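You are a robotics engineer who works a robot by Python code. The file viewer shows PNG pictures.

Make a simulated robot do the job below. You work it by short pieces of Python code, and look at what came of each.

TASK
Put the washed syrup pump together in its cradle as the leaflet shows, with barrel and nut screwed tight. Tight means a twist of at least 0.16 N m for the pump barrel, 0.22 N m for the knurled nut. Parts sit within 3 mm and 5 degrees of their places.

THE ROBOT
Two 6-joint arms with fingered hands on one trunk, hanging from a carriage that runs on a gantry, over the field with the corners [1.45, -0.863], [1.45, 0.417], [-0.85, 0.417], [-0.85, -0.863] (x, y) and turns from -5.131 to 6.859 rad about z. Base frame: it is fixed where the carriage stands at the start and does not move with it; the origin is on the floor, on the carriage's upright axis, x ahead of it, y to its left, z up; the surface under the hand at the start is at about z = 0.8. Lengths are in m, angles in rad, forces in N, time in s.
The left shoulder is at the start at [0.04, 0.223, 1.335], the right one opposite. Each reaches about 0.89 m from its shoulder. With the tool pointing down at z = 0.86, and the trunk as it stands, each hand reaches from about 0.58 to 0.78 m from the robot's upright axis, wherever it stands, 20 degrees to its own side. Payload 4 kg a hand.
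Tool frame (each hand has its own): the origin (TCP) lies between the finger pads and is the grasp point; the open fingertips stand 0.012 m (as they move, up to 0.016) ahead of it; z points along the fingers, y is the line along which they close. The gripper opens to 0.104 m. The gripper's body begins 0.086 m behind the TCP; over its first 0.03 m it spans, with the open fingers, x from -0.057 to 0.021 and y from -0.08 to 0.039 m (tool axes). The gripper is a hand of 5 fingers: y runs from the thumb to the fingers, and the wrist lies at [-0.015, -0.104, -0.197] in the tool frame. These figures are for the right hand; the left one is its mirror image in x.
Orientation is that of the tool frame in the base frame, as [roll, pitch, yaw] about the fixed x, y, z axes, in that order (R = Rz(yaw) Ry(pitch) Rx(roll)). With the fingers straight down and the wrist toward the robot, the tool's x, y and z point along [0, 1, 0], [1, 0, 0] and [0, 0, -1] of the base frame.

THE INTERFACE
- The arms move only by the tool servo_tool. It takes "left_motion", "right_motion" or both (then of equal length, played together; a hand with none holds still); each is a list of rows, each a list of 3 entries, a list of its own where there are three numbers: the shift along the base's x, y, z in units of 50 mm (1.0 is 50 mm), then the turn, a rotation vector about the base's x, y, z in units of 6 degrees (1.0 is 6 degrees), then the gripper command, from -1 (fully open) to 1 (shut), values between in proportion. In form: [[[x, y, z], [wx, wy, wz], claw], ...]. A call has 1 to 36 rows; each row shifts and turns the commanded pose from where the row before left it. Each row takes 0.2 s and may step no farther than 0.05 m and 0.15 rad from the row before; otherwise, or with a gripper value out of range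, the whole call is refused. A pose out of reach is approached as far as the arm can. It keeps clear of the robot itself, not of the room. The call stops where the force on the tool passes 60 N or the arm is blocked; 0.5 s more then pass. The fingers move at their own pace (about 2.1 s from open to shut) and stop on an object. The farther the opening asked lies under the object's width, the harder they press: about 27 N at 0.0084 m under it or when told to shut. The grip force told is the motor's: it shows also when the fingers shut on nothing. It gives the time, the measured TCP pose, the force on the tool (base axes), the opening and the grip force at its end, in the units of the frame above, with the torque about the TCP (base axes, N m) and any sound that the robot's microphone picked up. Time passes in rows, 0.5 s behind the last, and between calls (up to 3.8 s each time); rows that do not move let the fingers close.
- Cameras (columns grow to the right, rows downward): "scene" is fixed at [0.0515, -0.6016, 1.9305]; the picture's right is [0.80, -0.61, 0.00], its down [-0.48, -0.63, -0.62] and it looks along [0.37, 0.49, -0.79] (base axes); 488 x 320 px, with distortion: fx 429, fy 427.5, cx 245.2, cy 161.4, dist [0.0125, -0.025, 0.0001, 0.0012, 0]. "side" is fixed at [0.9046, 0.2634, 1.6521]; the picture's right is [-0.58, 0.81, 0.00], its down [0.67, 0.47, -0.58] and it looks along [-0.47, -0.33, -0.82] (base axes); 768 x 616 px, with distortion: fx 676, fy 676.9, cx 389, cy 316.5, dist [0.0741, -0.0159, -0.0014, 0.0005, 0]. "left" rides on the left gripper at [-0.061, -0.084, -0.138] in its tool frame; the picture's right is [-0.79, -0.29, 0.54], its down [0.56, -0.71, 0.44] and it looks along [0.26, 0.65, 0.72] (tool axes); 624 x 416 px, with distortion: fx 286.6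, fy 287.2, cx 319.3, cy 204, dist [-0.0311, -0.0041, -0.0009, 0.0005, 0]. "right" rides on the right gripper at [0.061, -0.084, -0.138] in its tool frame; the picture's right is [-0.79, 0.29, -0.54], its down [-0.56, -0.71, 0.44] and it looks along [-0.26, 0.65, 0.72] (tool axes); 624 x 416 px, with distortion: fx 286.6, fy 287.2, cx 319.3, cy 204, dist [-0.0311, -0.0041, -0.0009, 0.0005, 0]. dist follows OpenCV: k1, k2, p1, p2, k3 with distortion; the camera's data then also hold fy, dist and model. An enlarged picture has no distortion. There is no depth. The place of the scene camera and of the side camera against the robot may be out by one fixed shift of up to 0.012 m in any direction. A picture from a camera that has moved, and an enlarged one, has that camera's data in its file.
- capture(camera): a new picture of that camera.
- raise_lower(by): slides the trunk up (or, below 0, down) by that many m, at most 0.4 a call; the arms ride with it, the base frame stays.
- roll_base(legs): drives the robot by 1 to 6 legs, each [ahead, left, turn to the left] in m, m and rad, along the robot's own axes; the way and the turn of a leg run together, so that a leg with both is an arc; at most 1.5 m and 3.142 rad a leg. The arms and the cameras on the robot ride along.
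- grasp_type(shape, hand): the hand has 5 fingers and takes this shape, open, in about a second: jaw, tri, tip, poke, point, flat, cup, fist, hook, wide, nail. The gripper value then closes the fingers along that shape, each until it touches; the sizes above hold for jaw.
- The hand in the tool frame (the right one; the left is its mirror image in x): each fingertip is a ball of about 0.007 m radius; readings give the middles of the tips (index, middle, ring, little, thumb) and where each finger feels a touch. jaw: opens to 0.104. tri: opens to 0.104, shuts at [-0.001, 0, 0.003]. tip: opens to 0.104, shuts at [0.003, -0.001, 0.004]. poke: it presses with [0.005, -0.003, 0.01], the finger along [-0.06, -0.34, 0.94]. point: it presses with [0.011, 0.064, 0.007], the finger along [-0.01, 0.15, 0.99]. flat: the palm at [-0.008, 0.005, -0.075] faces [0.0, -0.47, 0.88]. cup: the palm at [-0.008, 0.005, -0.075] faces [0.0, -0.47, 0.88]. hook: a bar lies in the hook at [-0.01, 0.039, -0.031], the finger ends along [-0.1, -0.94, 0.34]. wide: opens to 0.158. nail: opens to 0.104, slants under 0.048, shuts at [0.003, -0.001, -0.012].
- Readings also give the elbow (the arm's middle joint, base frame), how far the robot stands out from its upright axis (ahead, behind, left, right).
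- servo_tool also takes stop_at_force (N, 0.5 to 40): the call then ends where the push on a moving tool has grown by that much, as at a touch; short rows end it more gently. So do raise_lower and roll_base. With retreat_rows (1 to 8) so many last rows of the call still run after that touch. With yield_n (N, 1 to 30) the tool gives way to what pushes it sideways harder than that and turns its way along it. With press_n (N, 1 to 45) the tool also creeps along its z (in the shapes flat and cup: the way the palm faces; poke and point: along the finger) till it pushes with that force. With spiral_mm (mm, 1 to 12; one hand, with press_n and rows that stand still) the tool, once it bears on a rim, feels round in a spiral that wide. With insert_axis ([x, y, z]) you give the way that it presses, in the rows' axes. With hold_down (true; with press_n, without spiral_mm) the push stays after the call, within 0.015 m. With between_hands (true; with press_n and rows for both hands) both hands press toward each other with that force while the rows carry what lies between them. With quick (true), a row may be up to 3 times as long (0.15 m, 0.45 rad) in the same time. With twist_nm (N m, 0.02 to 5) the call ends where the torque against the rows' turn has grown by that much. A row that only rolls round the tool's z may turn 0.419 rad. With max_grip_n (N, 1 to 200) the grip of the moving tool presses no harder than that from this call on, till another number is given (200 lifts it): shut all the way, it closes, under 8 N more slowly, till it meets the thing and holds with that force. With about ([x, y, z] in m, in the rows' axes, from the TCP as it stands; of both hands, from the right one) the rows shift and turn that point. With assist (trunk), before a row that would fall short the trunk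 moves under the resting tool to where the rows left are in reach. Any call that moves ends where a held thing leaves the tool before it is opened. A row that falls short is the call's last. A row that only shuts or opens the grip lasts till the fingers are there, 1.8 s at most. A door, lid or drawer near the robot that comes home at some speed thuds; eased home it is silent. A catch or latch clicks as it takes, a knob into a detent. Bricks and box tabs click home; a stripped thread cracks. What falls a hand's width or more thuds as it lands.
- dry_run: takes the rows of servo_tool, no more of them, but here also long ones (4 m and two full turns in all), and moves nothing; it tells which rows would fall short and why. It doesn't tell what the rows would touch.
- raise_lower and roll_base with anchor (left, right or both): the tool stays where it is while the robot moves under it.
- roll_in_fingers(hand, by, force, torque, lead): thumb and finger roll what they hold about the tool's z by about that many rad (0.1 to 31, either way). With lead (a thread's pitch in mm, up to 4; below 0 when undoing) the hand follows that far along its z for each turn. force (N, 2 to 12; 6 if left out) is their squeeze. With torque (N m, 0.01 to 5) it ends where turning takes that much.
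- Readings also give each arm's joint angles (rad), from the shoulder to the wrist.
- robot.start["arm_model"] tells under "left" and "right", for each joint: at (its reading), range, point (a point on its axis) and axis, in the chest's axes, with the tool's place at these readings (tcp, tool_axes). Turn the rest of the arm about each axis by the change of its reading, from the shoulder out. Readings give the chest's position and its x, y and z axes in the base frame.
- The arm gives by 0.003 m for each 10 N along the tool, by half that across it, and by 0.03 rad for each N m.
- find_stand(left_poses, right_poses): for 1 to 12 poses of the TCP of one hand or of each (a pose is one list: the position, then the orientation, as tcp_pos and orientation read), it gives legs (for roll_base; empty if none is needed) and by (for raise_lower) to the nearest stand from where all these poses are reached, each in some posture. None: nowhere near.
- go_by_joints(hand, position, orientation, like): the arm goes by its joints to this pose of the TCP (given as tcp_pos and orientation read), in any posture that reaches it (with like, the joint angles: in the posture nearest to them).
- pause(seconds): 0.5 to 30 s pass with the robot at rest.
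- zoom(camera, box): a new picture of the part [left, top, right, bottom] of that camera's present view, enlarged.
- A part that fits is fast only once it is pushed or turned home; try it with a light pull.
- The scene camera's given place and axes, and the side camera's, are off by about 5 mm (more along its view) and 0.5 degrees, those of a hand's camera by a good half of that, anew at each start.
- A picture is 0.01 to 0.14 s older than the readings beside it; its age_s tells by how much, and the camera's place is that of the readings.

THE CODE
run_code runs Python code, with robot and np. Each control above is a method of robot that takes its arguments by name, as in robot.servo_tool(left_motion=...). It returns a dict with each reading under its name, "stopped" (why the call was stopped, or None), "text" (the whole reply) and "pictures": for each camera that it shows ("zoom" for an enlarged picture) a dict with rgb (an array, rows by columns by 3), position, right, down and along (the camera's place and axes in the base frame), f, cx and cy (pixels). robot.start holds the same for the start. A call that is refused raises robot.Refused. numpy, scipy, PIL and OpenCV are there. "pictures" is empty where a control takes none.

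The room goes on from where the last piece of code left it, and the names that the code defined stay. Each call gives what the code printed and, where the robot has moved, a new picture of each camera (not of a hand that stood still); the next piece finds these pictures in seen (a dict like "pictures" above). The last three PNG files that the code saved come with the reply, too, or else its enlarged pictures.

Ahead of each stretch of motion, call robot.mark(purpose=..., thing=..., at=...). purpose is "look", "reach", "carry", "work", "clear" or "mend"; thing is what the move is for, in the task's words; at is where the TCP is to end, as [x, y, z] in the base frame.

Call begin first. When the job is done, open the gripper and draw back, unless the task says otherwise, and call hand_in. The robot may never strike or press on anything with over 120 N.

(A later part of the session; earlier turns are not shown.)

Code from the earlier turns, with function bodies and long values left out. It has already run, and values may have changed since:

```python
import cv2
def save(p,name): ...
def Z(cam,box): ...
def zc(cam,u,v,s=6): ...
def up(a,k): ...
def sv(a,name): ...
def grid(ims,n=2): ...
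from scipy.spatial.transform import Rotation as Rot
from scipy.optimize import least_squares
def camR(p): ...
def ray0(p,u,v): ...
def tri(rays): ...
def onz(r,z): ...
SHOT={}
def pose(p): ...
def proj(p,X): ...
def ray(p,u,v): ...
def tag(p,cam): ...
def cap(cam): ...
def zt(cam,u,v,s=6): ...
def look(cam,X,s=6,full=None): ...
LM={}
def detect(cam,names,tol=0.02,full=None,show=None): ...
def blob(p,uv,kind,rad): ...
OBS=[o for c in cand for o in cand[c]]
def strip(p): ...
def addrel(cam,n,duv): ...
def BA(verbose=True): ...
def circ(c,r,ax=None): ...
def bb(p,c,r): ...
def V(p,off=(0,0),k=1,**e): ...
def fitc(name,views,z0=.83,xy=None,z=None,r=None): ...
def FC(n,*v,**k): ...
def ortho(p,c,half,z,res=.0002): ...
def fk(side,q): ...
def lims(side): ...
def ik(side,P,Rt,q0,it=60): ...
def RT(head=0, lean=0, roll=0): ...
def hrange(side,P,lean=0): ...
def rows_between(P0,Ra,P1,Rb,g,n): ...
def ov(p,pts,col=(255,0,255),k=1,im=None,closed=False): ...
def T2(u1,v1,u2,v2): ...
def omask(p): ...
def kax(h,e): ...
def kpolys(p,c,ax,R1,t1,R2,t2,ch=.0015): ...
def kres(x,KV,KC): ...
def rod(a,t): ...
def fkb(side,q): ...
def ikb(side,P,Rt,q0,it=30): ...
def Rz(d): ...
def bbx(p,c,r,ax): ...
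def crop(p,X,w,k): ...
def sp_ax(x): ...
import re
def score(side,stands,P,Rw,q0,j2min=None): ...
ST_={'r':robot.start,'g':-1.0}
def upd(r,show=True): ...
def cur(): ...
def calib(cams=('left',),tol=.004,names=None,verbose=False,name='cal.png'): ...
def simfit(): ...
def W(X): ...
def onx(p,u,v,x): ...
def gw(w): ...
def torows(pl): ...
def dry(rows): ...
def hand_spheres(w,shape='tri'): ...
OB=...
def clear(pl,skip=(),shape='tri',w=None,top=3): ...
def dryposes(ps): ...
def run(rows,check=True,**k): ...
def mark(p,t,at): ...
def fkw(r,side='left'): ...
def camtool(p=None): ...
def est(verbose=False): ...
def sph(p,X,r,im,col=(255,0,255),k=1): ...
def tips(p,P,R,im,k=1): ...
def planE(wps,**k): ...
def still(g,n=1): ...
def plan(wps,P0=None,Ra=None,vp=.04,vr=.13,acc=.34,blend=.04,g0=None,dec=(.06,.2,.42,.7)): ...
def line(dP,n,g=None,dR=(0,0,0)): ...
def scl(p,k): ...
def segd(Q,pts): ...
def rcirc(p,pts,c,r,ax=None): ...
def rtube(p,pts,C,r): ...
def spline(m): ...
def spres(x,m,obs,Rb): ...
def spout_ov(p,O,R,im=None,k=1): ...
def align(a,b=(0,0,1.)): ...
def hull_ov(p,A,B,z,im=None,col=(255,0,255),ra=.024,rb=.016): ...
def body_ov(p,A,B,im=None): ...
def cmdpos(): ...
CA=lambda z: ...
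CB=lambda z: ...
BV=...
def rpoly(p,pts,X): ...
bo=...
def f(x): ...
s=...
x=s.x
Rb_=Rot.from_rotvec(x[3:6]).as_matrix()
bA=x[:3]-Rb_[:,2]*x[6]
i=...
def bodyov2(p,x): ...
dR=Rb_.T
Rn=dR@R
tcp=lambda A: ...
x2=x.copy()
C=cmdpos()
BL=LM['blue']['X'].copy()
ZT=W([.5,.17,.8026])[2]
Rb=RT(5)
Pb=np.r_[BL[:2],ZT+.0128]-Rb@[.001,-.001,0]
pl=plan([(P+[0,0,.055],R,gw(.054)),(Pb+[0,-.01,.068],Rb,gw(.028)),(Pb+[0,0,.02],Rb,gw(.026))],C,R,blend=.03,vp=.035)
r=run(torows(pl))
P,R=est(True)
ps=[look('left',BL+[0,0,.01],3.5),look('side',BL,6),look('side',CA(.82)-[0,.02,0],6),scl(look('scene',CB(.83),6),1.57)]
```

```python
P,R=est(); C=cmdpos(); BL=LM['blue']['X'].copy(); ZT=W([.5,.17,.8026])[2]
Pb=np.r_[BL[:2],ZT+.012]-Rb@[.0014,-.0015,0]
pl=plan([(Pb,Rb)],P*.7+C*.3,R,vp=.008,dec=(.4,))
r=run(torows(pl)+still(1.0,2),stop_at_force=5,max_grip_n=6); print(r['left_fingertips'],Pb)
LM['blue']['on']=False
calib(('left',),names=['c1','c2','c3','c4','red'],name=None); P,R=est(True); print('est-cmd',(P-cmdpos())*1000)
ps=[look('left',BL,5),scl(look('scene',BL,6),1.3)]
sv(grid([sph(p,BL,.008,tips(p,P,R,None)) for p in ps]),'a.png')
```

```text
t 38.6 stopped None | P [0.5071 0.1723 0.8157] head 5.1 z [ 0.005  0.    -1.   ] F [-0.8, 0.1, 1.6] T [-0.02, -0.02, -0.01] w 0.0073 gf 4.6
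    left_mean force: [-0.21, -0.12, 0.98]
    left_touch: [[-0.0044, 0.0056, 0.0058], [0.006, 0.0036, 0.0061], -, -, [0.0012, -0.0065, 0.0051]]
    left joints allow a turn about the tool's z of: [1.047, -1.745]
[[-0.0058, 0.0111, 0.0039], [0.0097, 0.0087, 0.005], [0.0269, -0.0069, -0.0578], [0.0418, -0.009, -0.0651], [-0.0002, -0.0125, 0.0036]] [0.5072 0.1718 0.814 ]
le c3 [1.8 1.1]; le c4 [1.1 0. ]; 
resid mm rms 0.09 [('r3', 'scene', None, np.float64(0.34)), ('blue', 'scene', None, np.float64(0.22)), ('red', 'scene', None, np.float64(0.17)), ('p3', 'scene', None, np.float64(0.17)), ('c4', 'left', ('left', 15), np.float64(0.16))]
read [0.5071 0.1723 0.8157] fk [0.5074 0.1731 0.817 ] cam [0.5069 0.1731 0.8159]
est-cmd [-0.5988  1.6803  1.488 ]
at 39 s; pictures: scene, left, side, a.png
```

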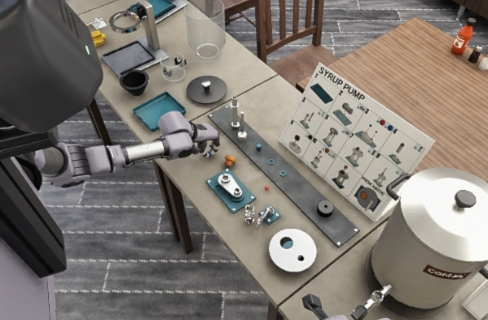

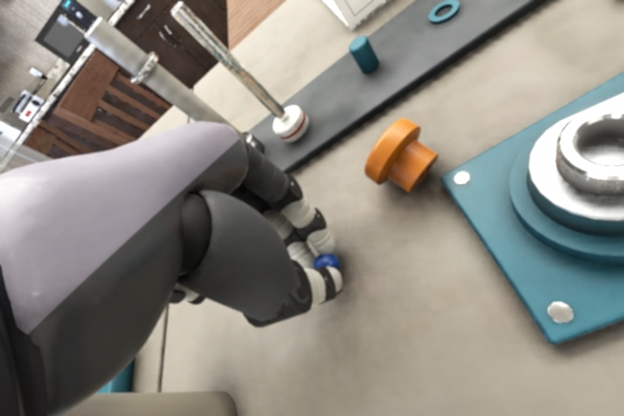

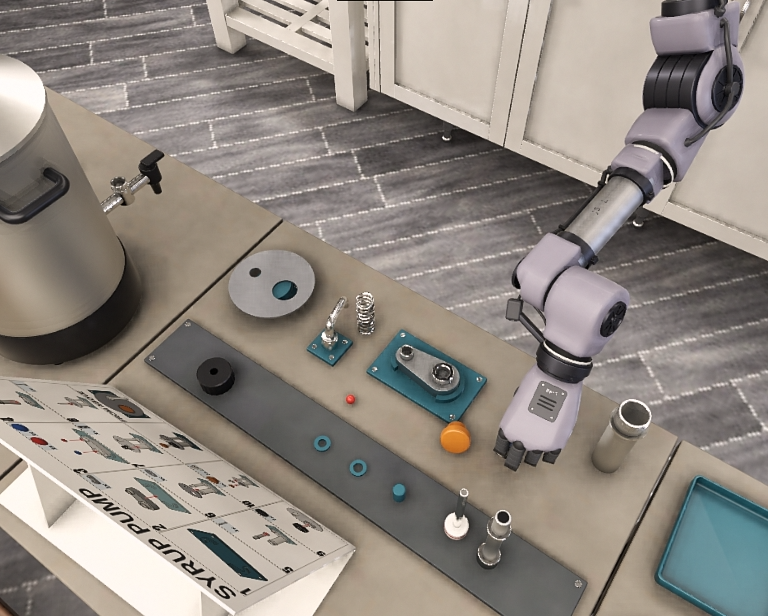

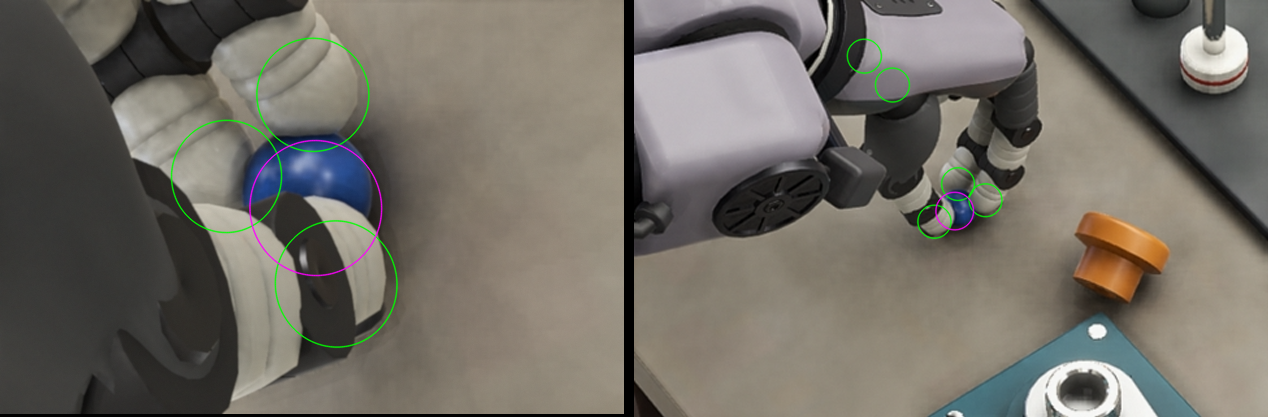

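```python
P,R=est(); C=cmdpos(); bt=np.array([.0002,.0002,.0062])
Pt=CA(.8426+.0150)-R@[bt[0],bt[1],0]
pl=plan([(P+[0,0,.058],R),(Pt+[0,0,.02],R),(Pt,R)],C+[-.0007,.0004,0],R,blend=.03,vp=.035); print(len(pl),clear(pl,skip=('blue',),w=.008))
mark('carry','blue ball',Pt)
r=run(torows(pl)); calib(('left',),name=None); P,R=est(True); print(Pt)
ps=[look('left',CA(.8426),4.5),scl(look('scene',CA(.8426),6),1.3),look('side',CA(.8426),6)]
sv(grid([ov(p,circ(CA(.8426),.0093),(255,255,0),1,sph(p,P+R@bt,.008,None),True) for p in ps]),'a.png'); print((P+R@bt-CA(.8426))*1000)
```

```text
11 [('table', np.float64(0.8), 0), ('bodyA', np.float64(1.6), 10), ('barrel', np.float64(22.7), 0)]
t 39.7 stopped stopped in row 4 (left hand): the held thing left the tool; the commanded pose is now the measured one | P [0.5076 0.1714 0.8397] head 5.1 z [ 0.005  0.    -1.   ] F [0.0, 0.2, -0.7] T [0.01, -0.01, 0.0] w 0.0 gf 3.3
    left joints allow a turn about the tool's z of: [1.222, -1.92]
    stopped in row 4 (left hand): the held thing left the tool; the commanded pose is now the measured one
le c3 [-2.5 -1.8]; le c4 [-0.9 -0.9]; 
resid mm rms 0.12 [('c4', 'left', ('left', 16), np.float64(0.71)), ('r3', 'scene', None, np.float64(0.34)), ('blue', 'scene', None, np.float64(0.21)), ('c4', 'left', ('left', 15), np.float64(0.21)), ('c3', 'left', ('left', 16), np.float64(0.19))]
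read [0.5076 0.1714 0.8397] fk [0.5082 0.1712 0.8411] cam [0.5068 0.1708 0.8388]
[0.4794 0.0431 0.8573]
[ 27.3454 127.5638  -9.4847]
at 40 s; pictures: scene, left, side, a.png
```

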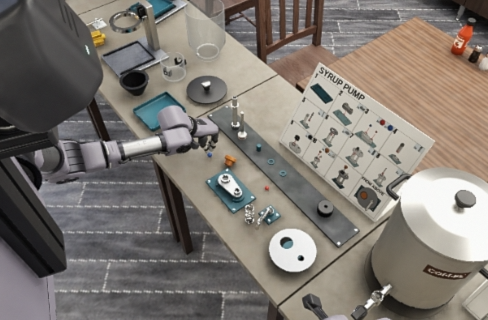

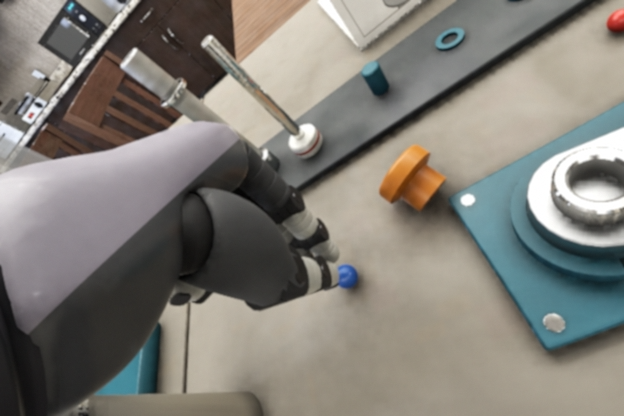

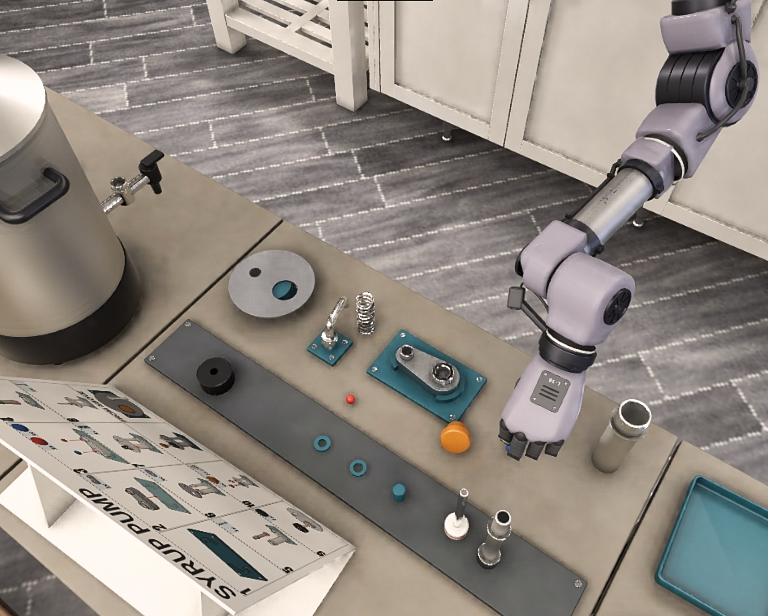

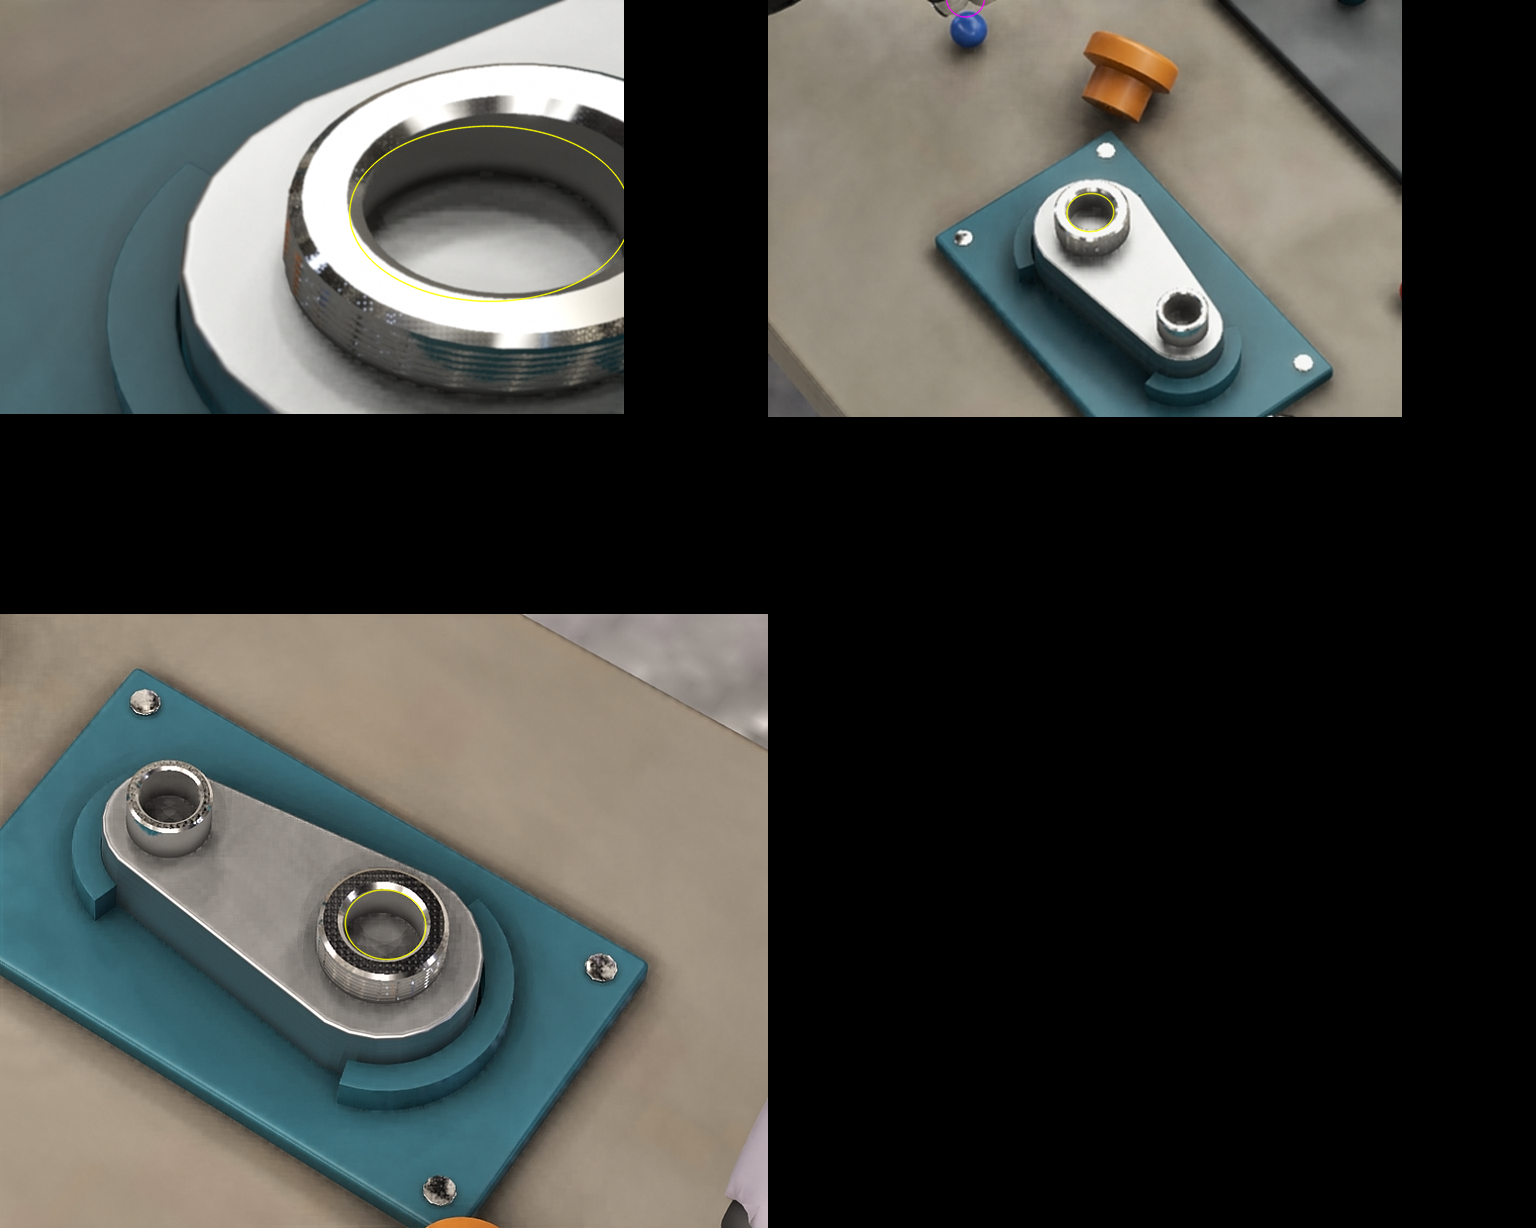

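```python
OBS[:]=[o for o in OBS if o[1]['shot']!=('left',16)]; SHOT.pop(('left',16),None); BA(False)
def ballfit(kind,X0,r0,cams=('side','scene','left')):
    obs=[]; ims=[]
    for c in cams:
        p=look(c,X0,6); im=np.asarray(p['rgb']).astype(np.float32); R_,G_,B_=im[...,0],im[...,1],im[...,2]
        m=((R_>1.7*G_)&(R_>1.7*B_)&(R_>2.2*G_-20)) if kind=='red' else ((B_>1.45*R_)&(B_>1.25*G_))
        cs,_=cv2.findContours(m.astype(np.uint8),cv2.RETR_EXTERNAL,cv2.CHAIN_APPROX_NONE); uv=proj(p,X0); dep=np.linalg.norm(X0-pose(p)[0])
        cs=[k for k in cs if len(k)>25 and np.linalg.norm(k[:,0].mean(0)-uv)*dep/p['f']<.03]
        ims.append(p)
        if cs: k=max(cs,key=cv2.contourArea)[:,0].astype(float); obs.append((p,k[::max(1,len(k)//50)]))
    rays=[[ray(p,u,v) for u,v in k] for p,k in obs]
    def f(x): return np.array([(np.linalg.norm(np.cross(x[:3]-o,d))-x[3])*1000 for rr in rays for o,d in rr]+[(x[3]-r0)*3000])
    x=np.r_[X0,r0]
    for fs in(1,.3,.15): x=least_squares(f,x,x_scale=1e-3,loss='cauchy',f_scale=fs).x
    e=f(x); print(kind,x,'views',[p['cam'] for p,k in obs],'inliers',(np.abs(e)<.4).mean().round(2))
    sv(grid([crop_im(sph(p,x[:3],x[3],None),proj(p,x[:3]),300) for p in ims],3),'ball.png'); return x
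def crop_im(im,uv,w): return cv2.getRectSubPix(im,(w,w),(float(uv[0]),float(uv[1])))
xb=ballfit('blue',BL,.008); xr=ballfit('red',LM['red']['X'],.0063,('side','scene')); xb=ballfit('blue',BL,.008)
print(BL,W([.5,.17,.8026]),ST_['r']['left_fingertips'])
```

```text
resid mm rms 0.09 [('r3', 'scene', None, np.float64(0.34)), ('blue', 'scene', None, np.float64(0.22)), ('red', 'scene', None, np.float64(0.17)), ('p3', 'scene', None, np.float64(0.17)), ('c4', 'left', ('left', 15), np.float64(0.16))]
blue [0.5075 0.1716 0.8101 0.0075] views ['side', 'scene', 'left'] inliers 0.57
red [ 0.5739 -0.0481  0.8085  0.0062] views ['side', 'scene'] inliers 0.94
blue [0.5075 0.1716 0.8101 0.0076] views ['side', 'scene', 'left'] inliers 0.57
[0.5056 0.173  0.8098] [0.5002 0.1707 0.8023] [[-0.0059, 0.0054, 0.0037], [0.0095, 0.0038, 0.0041], [0.0259, -0.0064, -0.0558], [0.0417, -0.0106, -0.0622], [-0.0001, -0.0077, 0.0025]]
at 40 s; pictures: ball.png
```

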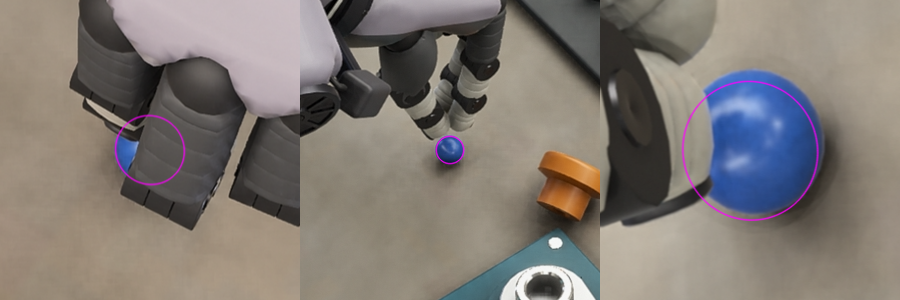

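```python
P,R=est(); C=cmdpos(); ZT=W([.5,.17,.8026])[2]; Rb=RT(5,2,2)
Pb=np.r_[xb[:2],ZT+.008]-Rb@[.0012,-.001,0]*[1,1,0]
mark('mend','blue ball',Pb)
ST_['g']=gw(.026)
pl=plan([(Pb+[0,0,.024],Rb),(Pb,Rb)],(P+C)/2+[-.0003,.0003,0],R,vp=.004,blend=.003,acc=.4,dec=(.5,.6)); print(len(pl))
r=run(torows(pl),stop_at_force=3); print(r['left_fingertips'],Pb)
calib(('left',),names=['c3','c4'],name=None); P,R=est(True)
print('tip heights',(P+np.array(r['left_fingertips'])@R.T)[[0,1,4],2]-ZT,'ball in tool',(xb[:3]-P)@R)
ps=[look('left',xb[:3],5),scl(look('scene',xb[:3],6),1.3)]
sv(grid([sph(p,xb[:3],.008,tips(p,P,R,None)) for p in ps]),'a.png')
```

```text
11
t 42.4 stopped stopped in row 10 (left hand): the force on the tool changed by as much as was asked; the commanded pose now lies on the row's line, as far along as the tool got | P [0.5103 0.1716 0.8133] head 5.0 z [ 0.031  0.036 -0.999] F [-0.2, 0.8, 0.1] T [-0.04, -0.02, 0.0] w 0.024 gf 0.1
    left joints allow a turn about the tool's z of: [1.222, -1.745]
    stopped in row 10 (left hand): the force on the tool changed by as much as was asked; the commanded pose now lies on the row's line, as far along as the tool got
[[-0.007, 0.0201, 0.0043], [0.0103, 0.0202, 0.0037], [0.0254, -0.0076, -0.0552], [0.0417, -0.0106, -0.0622], [-0.0003, -0.0208, 0.0028]] [0.5086 0.1705 0.8103]
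le c3 [-0.3  0.3]; le c4 [-0.3  0.2]; 
resid mm rms 0.09 [('r3', 'scene', None, np.float64(0.33)), ('blue', 'scene', None, np.float64(0.22)), ('p3', 'scene', None, np.float64(0.17)), ('red', 'scene', None, np.float64(0.17)), ('c4', 'left', ('left', 3), np.float64(0.16))]
read [0.5103 0.1716 0.8133] fk [0.5097 0.1721 0.8144] cam [0.509  0.1719 0.8129]
tip heights [0.0068 0.008  0.0072] ball in tool [-0.0002 -0.0016  0.0027]
at 42 s; pictures: scene, left, side, a.png
```

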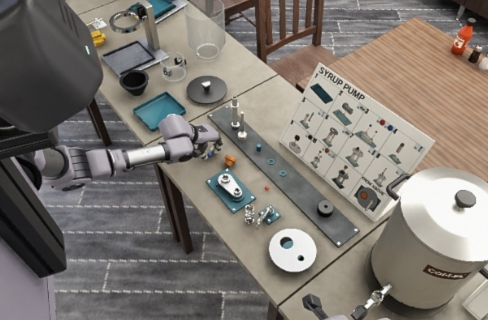

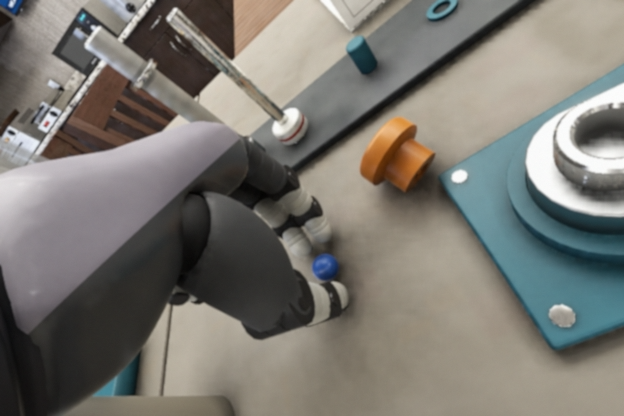

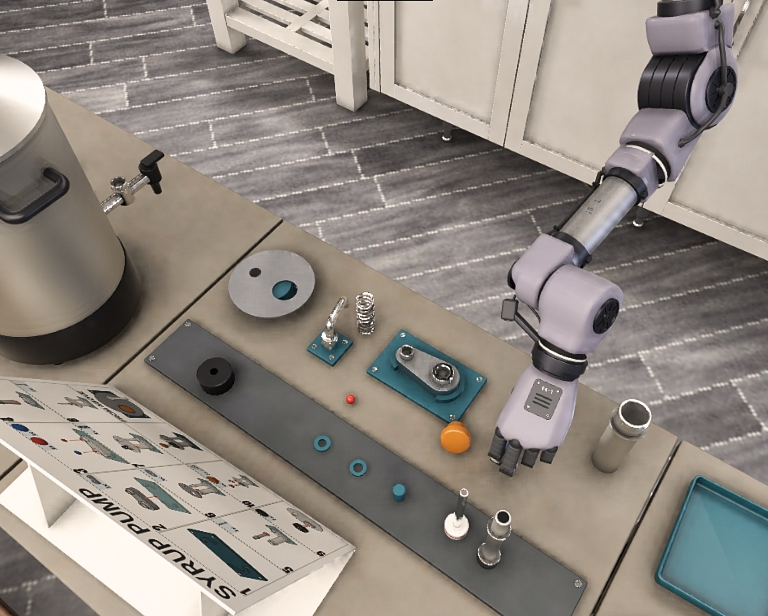

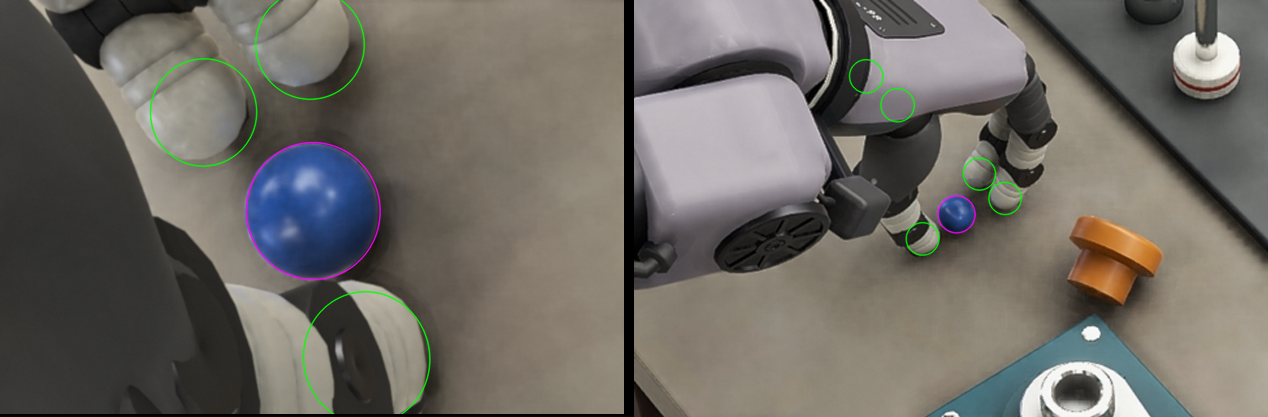

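```python
r=run(still(1.0,3),check=False,press_n=2.5,max_grip_n=5); print(r['left_fingertips'])
P,R=est(True)
def touchdirs():
    r=ST_['r']; t=re.search(r'left_touch: (.*)',r['text'])
    if not t: print('no touch'); return
    L=eval(t.group(1).replace(' -,',' None,').replace('[-,','[None,').replace(' -]',' None]'))
    for k,(a,b) in enumerate(zip(r['left_fingertips'],L)):
        if b is not None: d=np.array(b)-a; print(k,'touch',np.array(b)*1000,'offset',d*1000,'down deg',np.degrees(np.arcsin(d[2]/np.linalg.norm(d))).round(0))
touchdirs()
ps=[look('left',xb[:3],5),scl(look('scene',xb[:3],6),1.3)]
sv(grid([sph(p,xb[:3],.008,tips(p,P,R,None)) for p in ps]),'a.png')
```

```text
t 44.7 stopped None | P [0.5108 0.1716 0.813 ] head 5.0 z [ 0.031  0.036 -0.999] F [-0.1, -0.7, 3.6] T [0.01, 0.08, 0.0] w 0.006 gf 4.8
    left_mean force: [-0.51, -0.37, 2.96]
    left_touch: [[-0.0046, 0.0067, 0.0038], [0.0058, 0.0062, 0.0037], -, -, [-0.001, -0.0105, 0.0073]]
    left joints allow a turn about the tool's z of: [1.222, -1.745]
[[-0.0055, 0.011, 0.0041], [0.0105, 0.0095, 0.0043], [0.027, -0.0049, -0.0639], [0.0429, -0.0075, -0.0695], [0.0, -0.0118, 0.0032]]
read [0.5108 0.1716 0.813 ] fk [0.5093 0.1717 0.8133] cam [0.5099 0.1726 0.8132]
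0 touch [-4.6  6.7  3.8] offset [ 0.9 -4.3 -0.3] down deg -4.0
1 touch [5.8 6.2 3.7] offset [-4.7 -3.3 -0.6] down deg -6.0
4 touch [ -1.  -10.5   7.3] offset [-1.   1.3  4.1] down deg 68.0
at 45 s; pictures: scene, left, side, a.png
```

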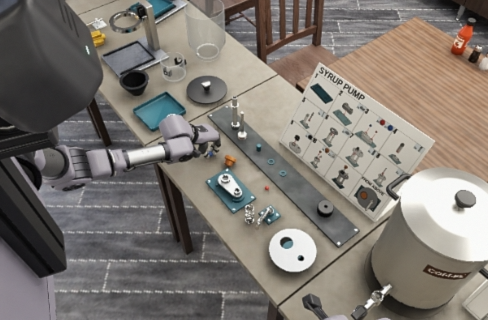

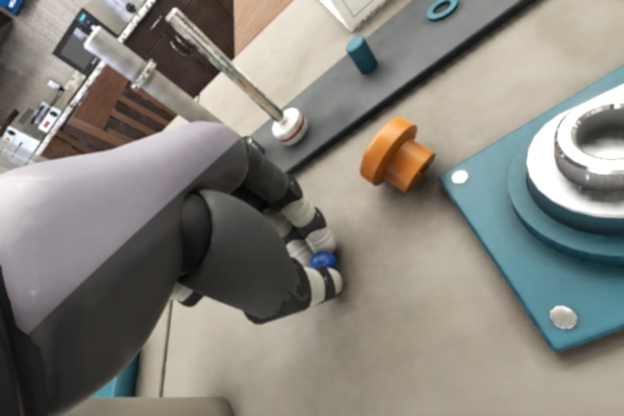

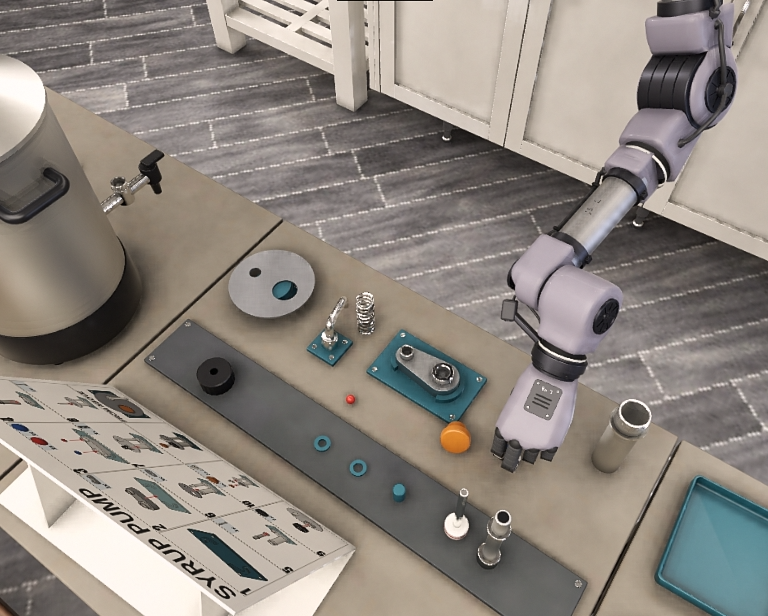

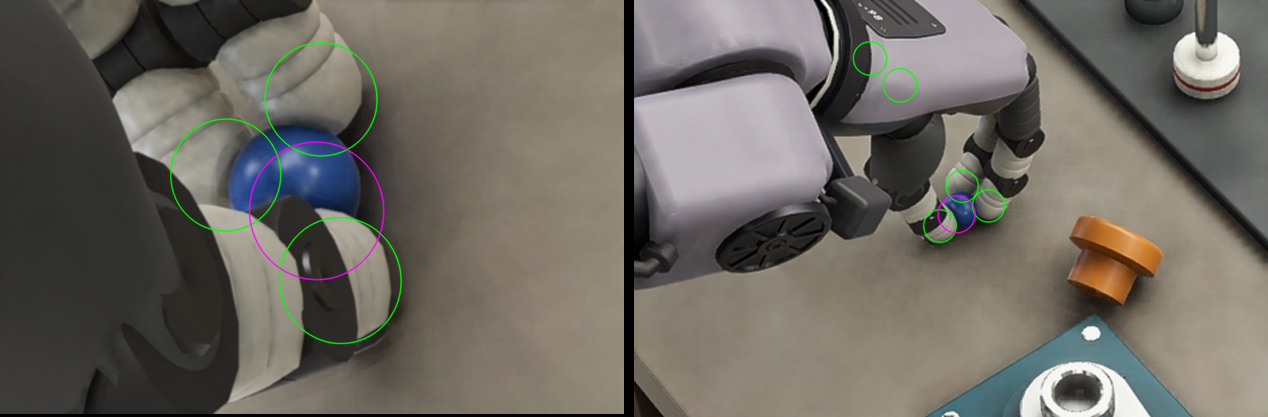

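```python
mark('carry','blue ball',CA(.857))
r=run(line([0,0,.004],1)+line([0,0,.008],1)+still(1.0,1)); print(r['left_fingertips']); touchdirs()
P,R=est(True); xb2=ballfit('blue',P+R@[.001,0,.002],.008,('scene','left')); print('in tool',(xb2[:3]-P)@R*1000)
```

```text
t 45.5 stopped None | P [0.5088 0.1706 0.8239] head 5.2 z [ 0.032  0.036 -0.999] F [-0.2, -0.1, -1.0] T [0.01, -0.03, 0.01] w 0.0059 gf 5.0
    left_touch: [[-0.0029, 0.0069, 0.0039], [0.0062, 0.0056, 0.0041], -, -, [0.0012, -0.0056, 0.0037]]
    left joints allow a turn about the tool's z of: [1.222, -1.92]
[[-0.0059, 0.0117, 0.0044], [0.0105, 0.0095, 0.0043], [0.027, -0.0049, -0.0639], [0.0429, -0.0075, -0.0695], [0.0, -0.0118, 0.0032]]
0 touch [-2.9  6.9  3.9] offset [ 3.  -4.8 -0.5] down deg -5.0
1 touch [6.2 5.6 4.1] offset [-4.3 -3.9 -0.2] down deg -2.0
4 touch [ 1.2 -5.6  3.7] offset [1.2 6.2 0.5] down deg 5.0
read [0.5088 0.1706 0.8239] fk [0.5088 0.1706 0.8249] cam [0.509  0.1707 0.8229]
blue [0.5092 0.1704 0.8231 0.0074] views ['scene', 'left'] inliers 0.54
in tool [-0.314   0.2514  0.8686]
at 46 s; pictures: scene, left, side, ball.png
```

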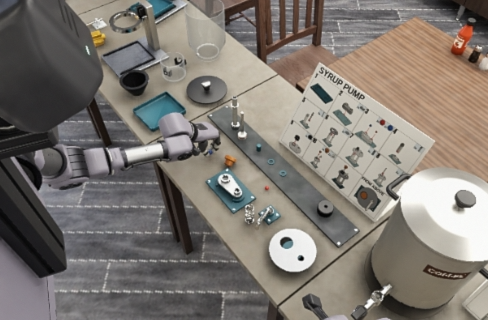

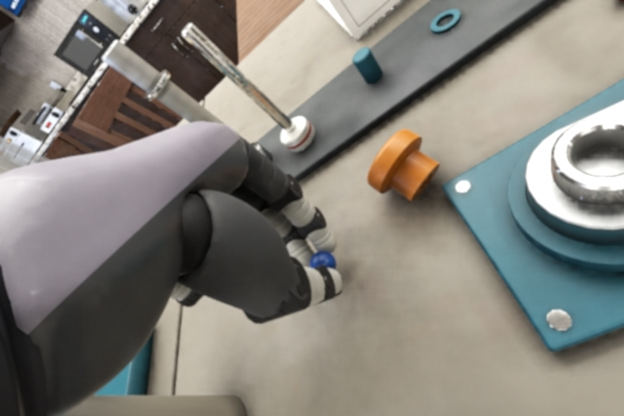

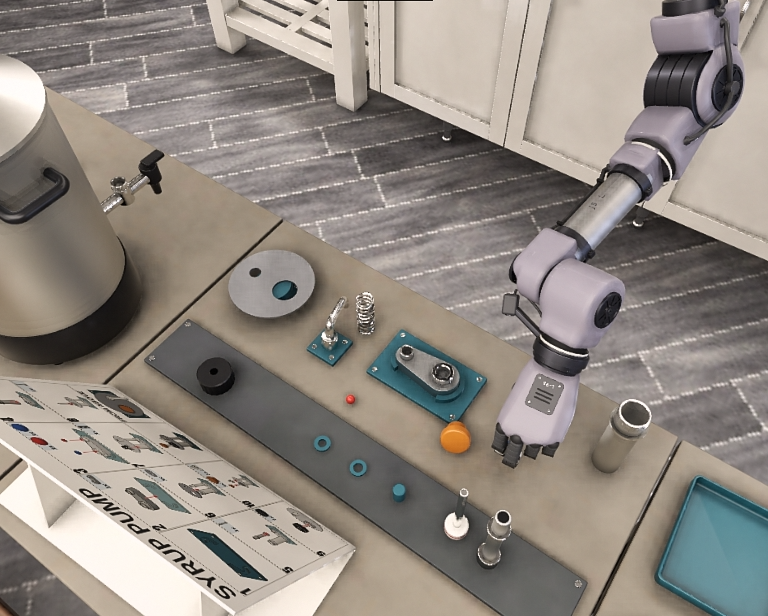

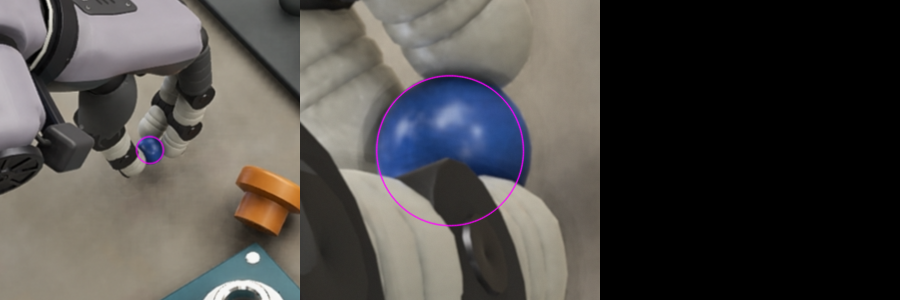

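```python
P,R=est(); C=cmdpos(); bt=np.array([.001,.0008,.0038])
Pt=CA(.8436+.0098)-R@bt
pl=plan([(P+[0,0,.048],R),(Pt+[0,0,.018],R),(Pt,R)],C+[-.0003,.0004,0],R,blend=.03,vp=.03); print(len(pl),clear(pl,skip=('blue',),w=.008))
r=run(torows(pl)); calib(('left',),name=None); P,R=est(True); print(Pt); touchdirs()
ps=[look('left',CA(.8436),4.5),scl(look('scene',CA(.8436),6),1.3),look('side',CA(.8436),6)]
sv(grid([ov(p,circ(CA(.8436),.0093),(255,255,0),1,sph(p,P+R@bt,.008,None),True) for p in ps]),'a.png'); print((P+R@bt-CA(.8436))*1000)
```

```text
11 [('bodyA', np.float64(1.3), 10), ('table', np.float64(10.6), 0), ('knob', np.float64(20.9), 4)]
t 48.0 stopped None | P [0.4793 0.0417 0.8557] head 5.1 z [ 0.033  0.04  -0.999] F [-0.5, 0.2, 0.0] T [0.01, -0.05, -0.05] w 0.006 gf 5.3
    left_touch: [[-0.0037, 0.0067, 0.0046], [0.0062, 0.0073, 0.0034], -, -, [0.0013, -0.0061, 0.0047]]
    left joints allow a turn about the tool's z of: [2.618, -2.618]
le c1 [-0.1 -0.1]; le c2 [-0.5 -0.6]; le c3 [ 0.6 -1.2]; le p3 [-0.6  0.2]; le p4 [-0.4  0.3]; le red [0.1 0.1]; 
resid mm rms 0.09 [('r3', 'scene', None, np.float64(0.31)), ('blue', 'scene', None, np.float64(0.23)), ('c4', 'left', ('left', 3), np.float64(0.22)), ('p3', 'scene', None, np.float64(0.18)), ('c4', 'left', ('left', 15), np.float64(0.17))]
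read [0.4793 0.0417 0.8557] fk [0.4784 0.0411 0.8563] cam [0.4788 0.041  0.8553]
[0.4787 0.0422 0.8568]
0 touch [-3.7  6.7  4.6] offset [ 2.2 -5.   0.2] down deg 2.0
1 touch [6.2 7.3 3.4] offset [-4.3 -2.2 -0.9] down deg -11.0
4 touch [ 1.3 -6.1  4.7] offset [1.3 5.7 1.5] down deg 14.0
[-0.0397 -1.2709  8.1292]
at 48 s; pictures: scene, left, side, a.png
```

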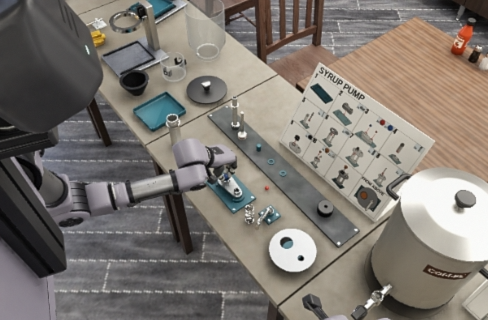

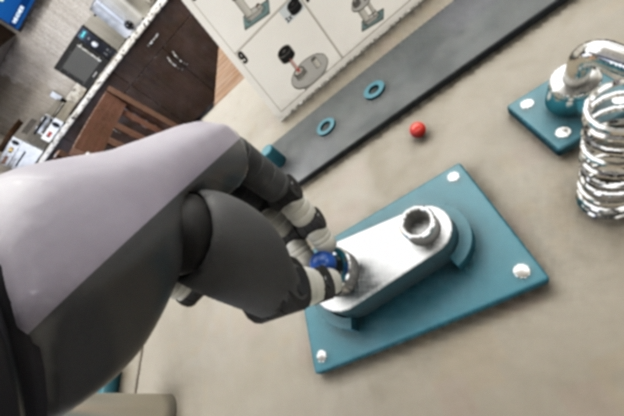

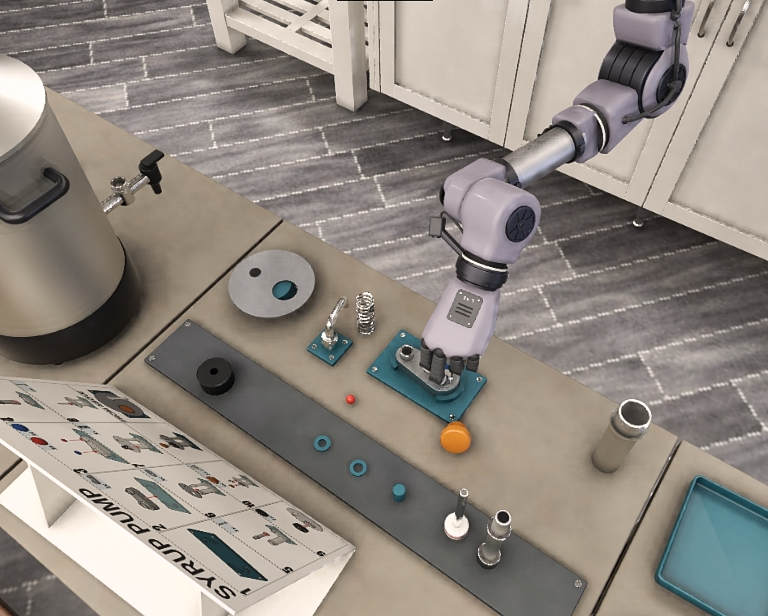

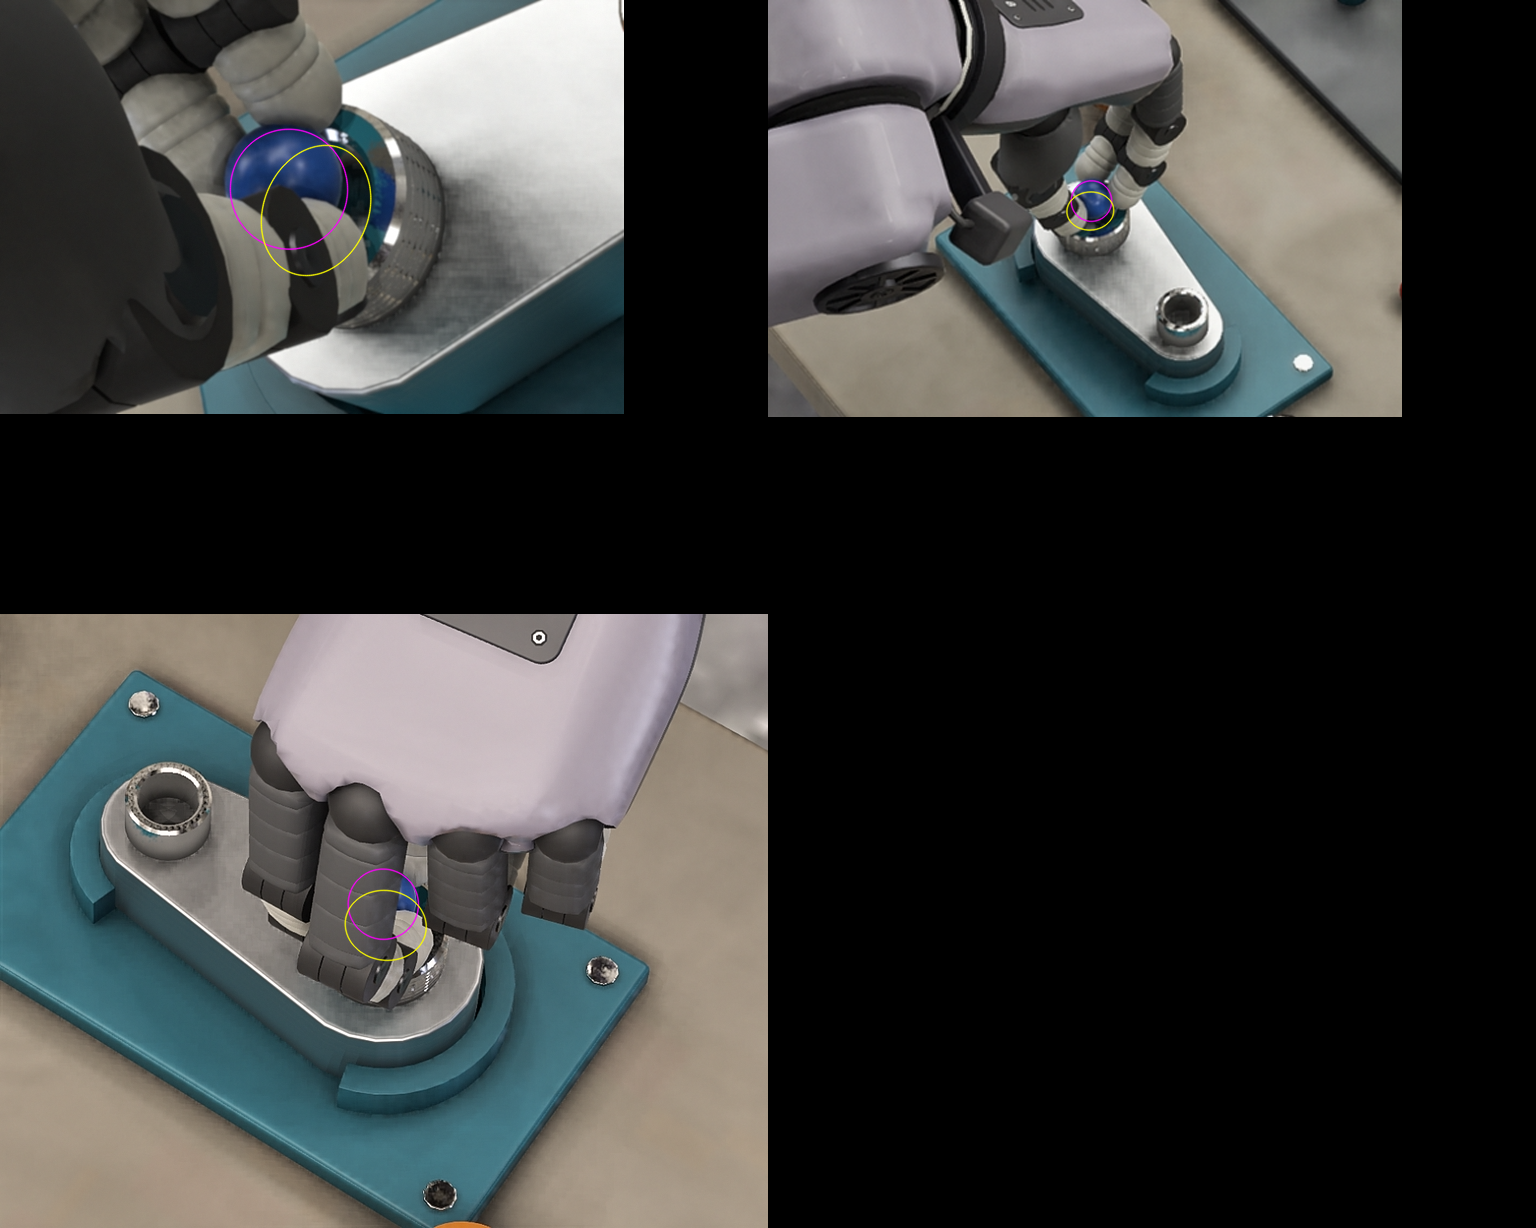

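```python
P,R=est(); C=cmdpos()
mark('clear','blue ball',P+[0,0,.02])
r=run(still(gw(.022),1),check=False); OB.pop('blue')
RB=LM['red']['X'].copy(); ZT=W([.57,-.05,.8026])[2]; Rb=RT(-5,2,2)
Pb=np.r_[RB[:2],ZT+.011]-Rb@[.001,0,0]*[1,1,0]
print(clear([(Pb,Rb,gw(.022))],skip=('red',)))
pl=plan([(P+[0.002,0,.025],R),(Pb+[-.01,.01,.06],Rb),(Pb+[0,0,.014],Rb)],C+[-.0003,.0004,0],R,blend=.03,vp=.035); print(len(pl),clear(pl))
mark('reach','red ball',Pb)
r=run(torows(pl)); calib(('left',),names=['c1','c2','p1','p2','p3','p4','r1','r2'],name=None); P,R=est(True); print('est-cmd',(P-cmdpos())*1000,pl[-1][0],r['left_fingertips'])
ps=[look('left',RB+[0,0,.005],4.5),look('side',CA(.84),6)]
sv(grid([sph(ps[0],RB,.0063,tips(ps[0],P,R,None)),ps[1]]),'a.png')
```

```text
t 49.6 stopped None | P [0.4794 0.0419 0.8558] head 5.1 z [ 0.033  0.04  -0.999] F [0.1, -0.3, 0.2] T [-0.04, 0.02, 0.0] w 0.0216 gf 0.1
    left_mean force: [0.13, -0.05, -0.14]
    left joints allow a turn about the tool's z of: [2.618, -2.618]
[('table', np.float64(0.2), 0), ('rack', np.float64(1.7), 0), ('cradle', np.float64(20.8), 0)]
10 [('bodyA', np.float64(1.4), 0), ('red', np.float64(7.2), 9), ('rack', np.float64(11.4), 9)]
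t 51.7 stopped None | P [ 0.5739 -0.048   0.8281] head -4.7 z [ 0.039  0.031 -0.999] F [0.4, -0.8, -0.6] T [0.0, 0.01, -0.02] w 0.0216 gf 0.1
    left joints allow a turn about the tool's z of: [1.222, -1.222]
le c1 [ 0.4 -0.7]; le p3 [ 0.3 -0.6]; le p4 [ 0.3 -0.4]; 
resid mm rms 0.09 [('r3', 'scene', None, np.float64(0.31)), ('blue', 'scene', None, np.float64(0.24)), ('c4', 'left', ('left', 3), np.float64(0.2)), ('c4', 'left', ('left', 15), np.float64(0.18)), ('p3', 'scene', None, np.float64(0.17))]
read [ 0.5739 -0.048   0.8281] fk [ 0.5735 -0.0493  0.8295] cam [ 0.5737 -0.0487  0.8278]
est-cmd [-0.2744  0.577   0.173 ] [ 0.574  -0.0488  0.8276] [[-0.0071, 0.0178, 0.0042], [0.0099, 0.0185, 0.0036], [0.026, -0.0073, -0.055], [0.0417, -0.0086, -0.0614], [0.0001, -0.0191, 0.0026]]
at 52 s; pictures: scene, left, side, a.png
```

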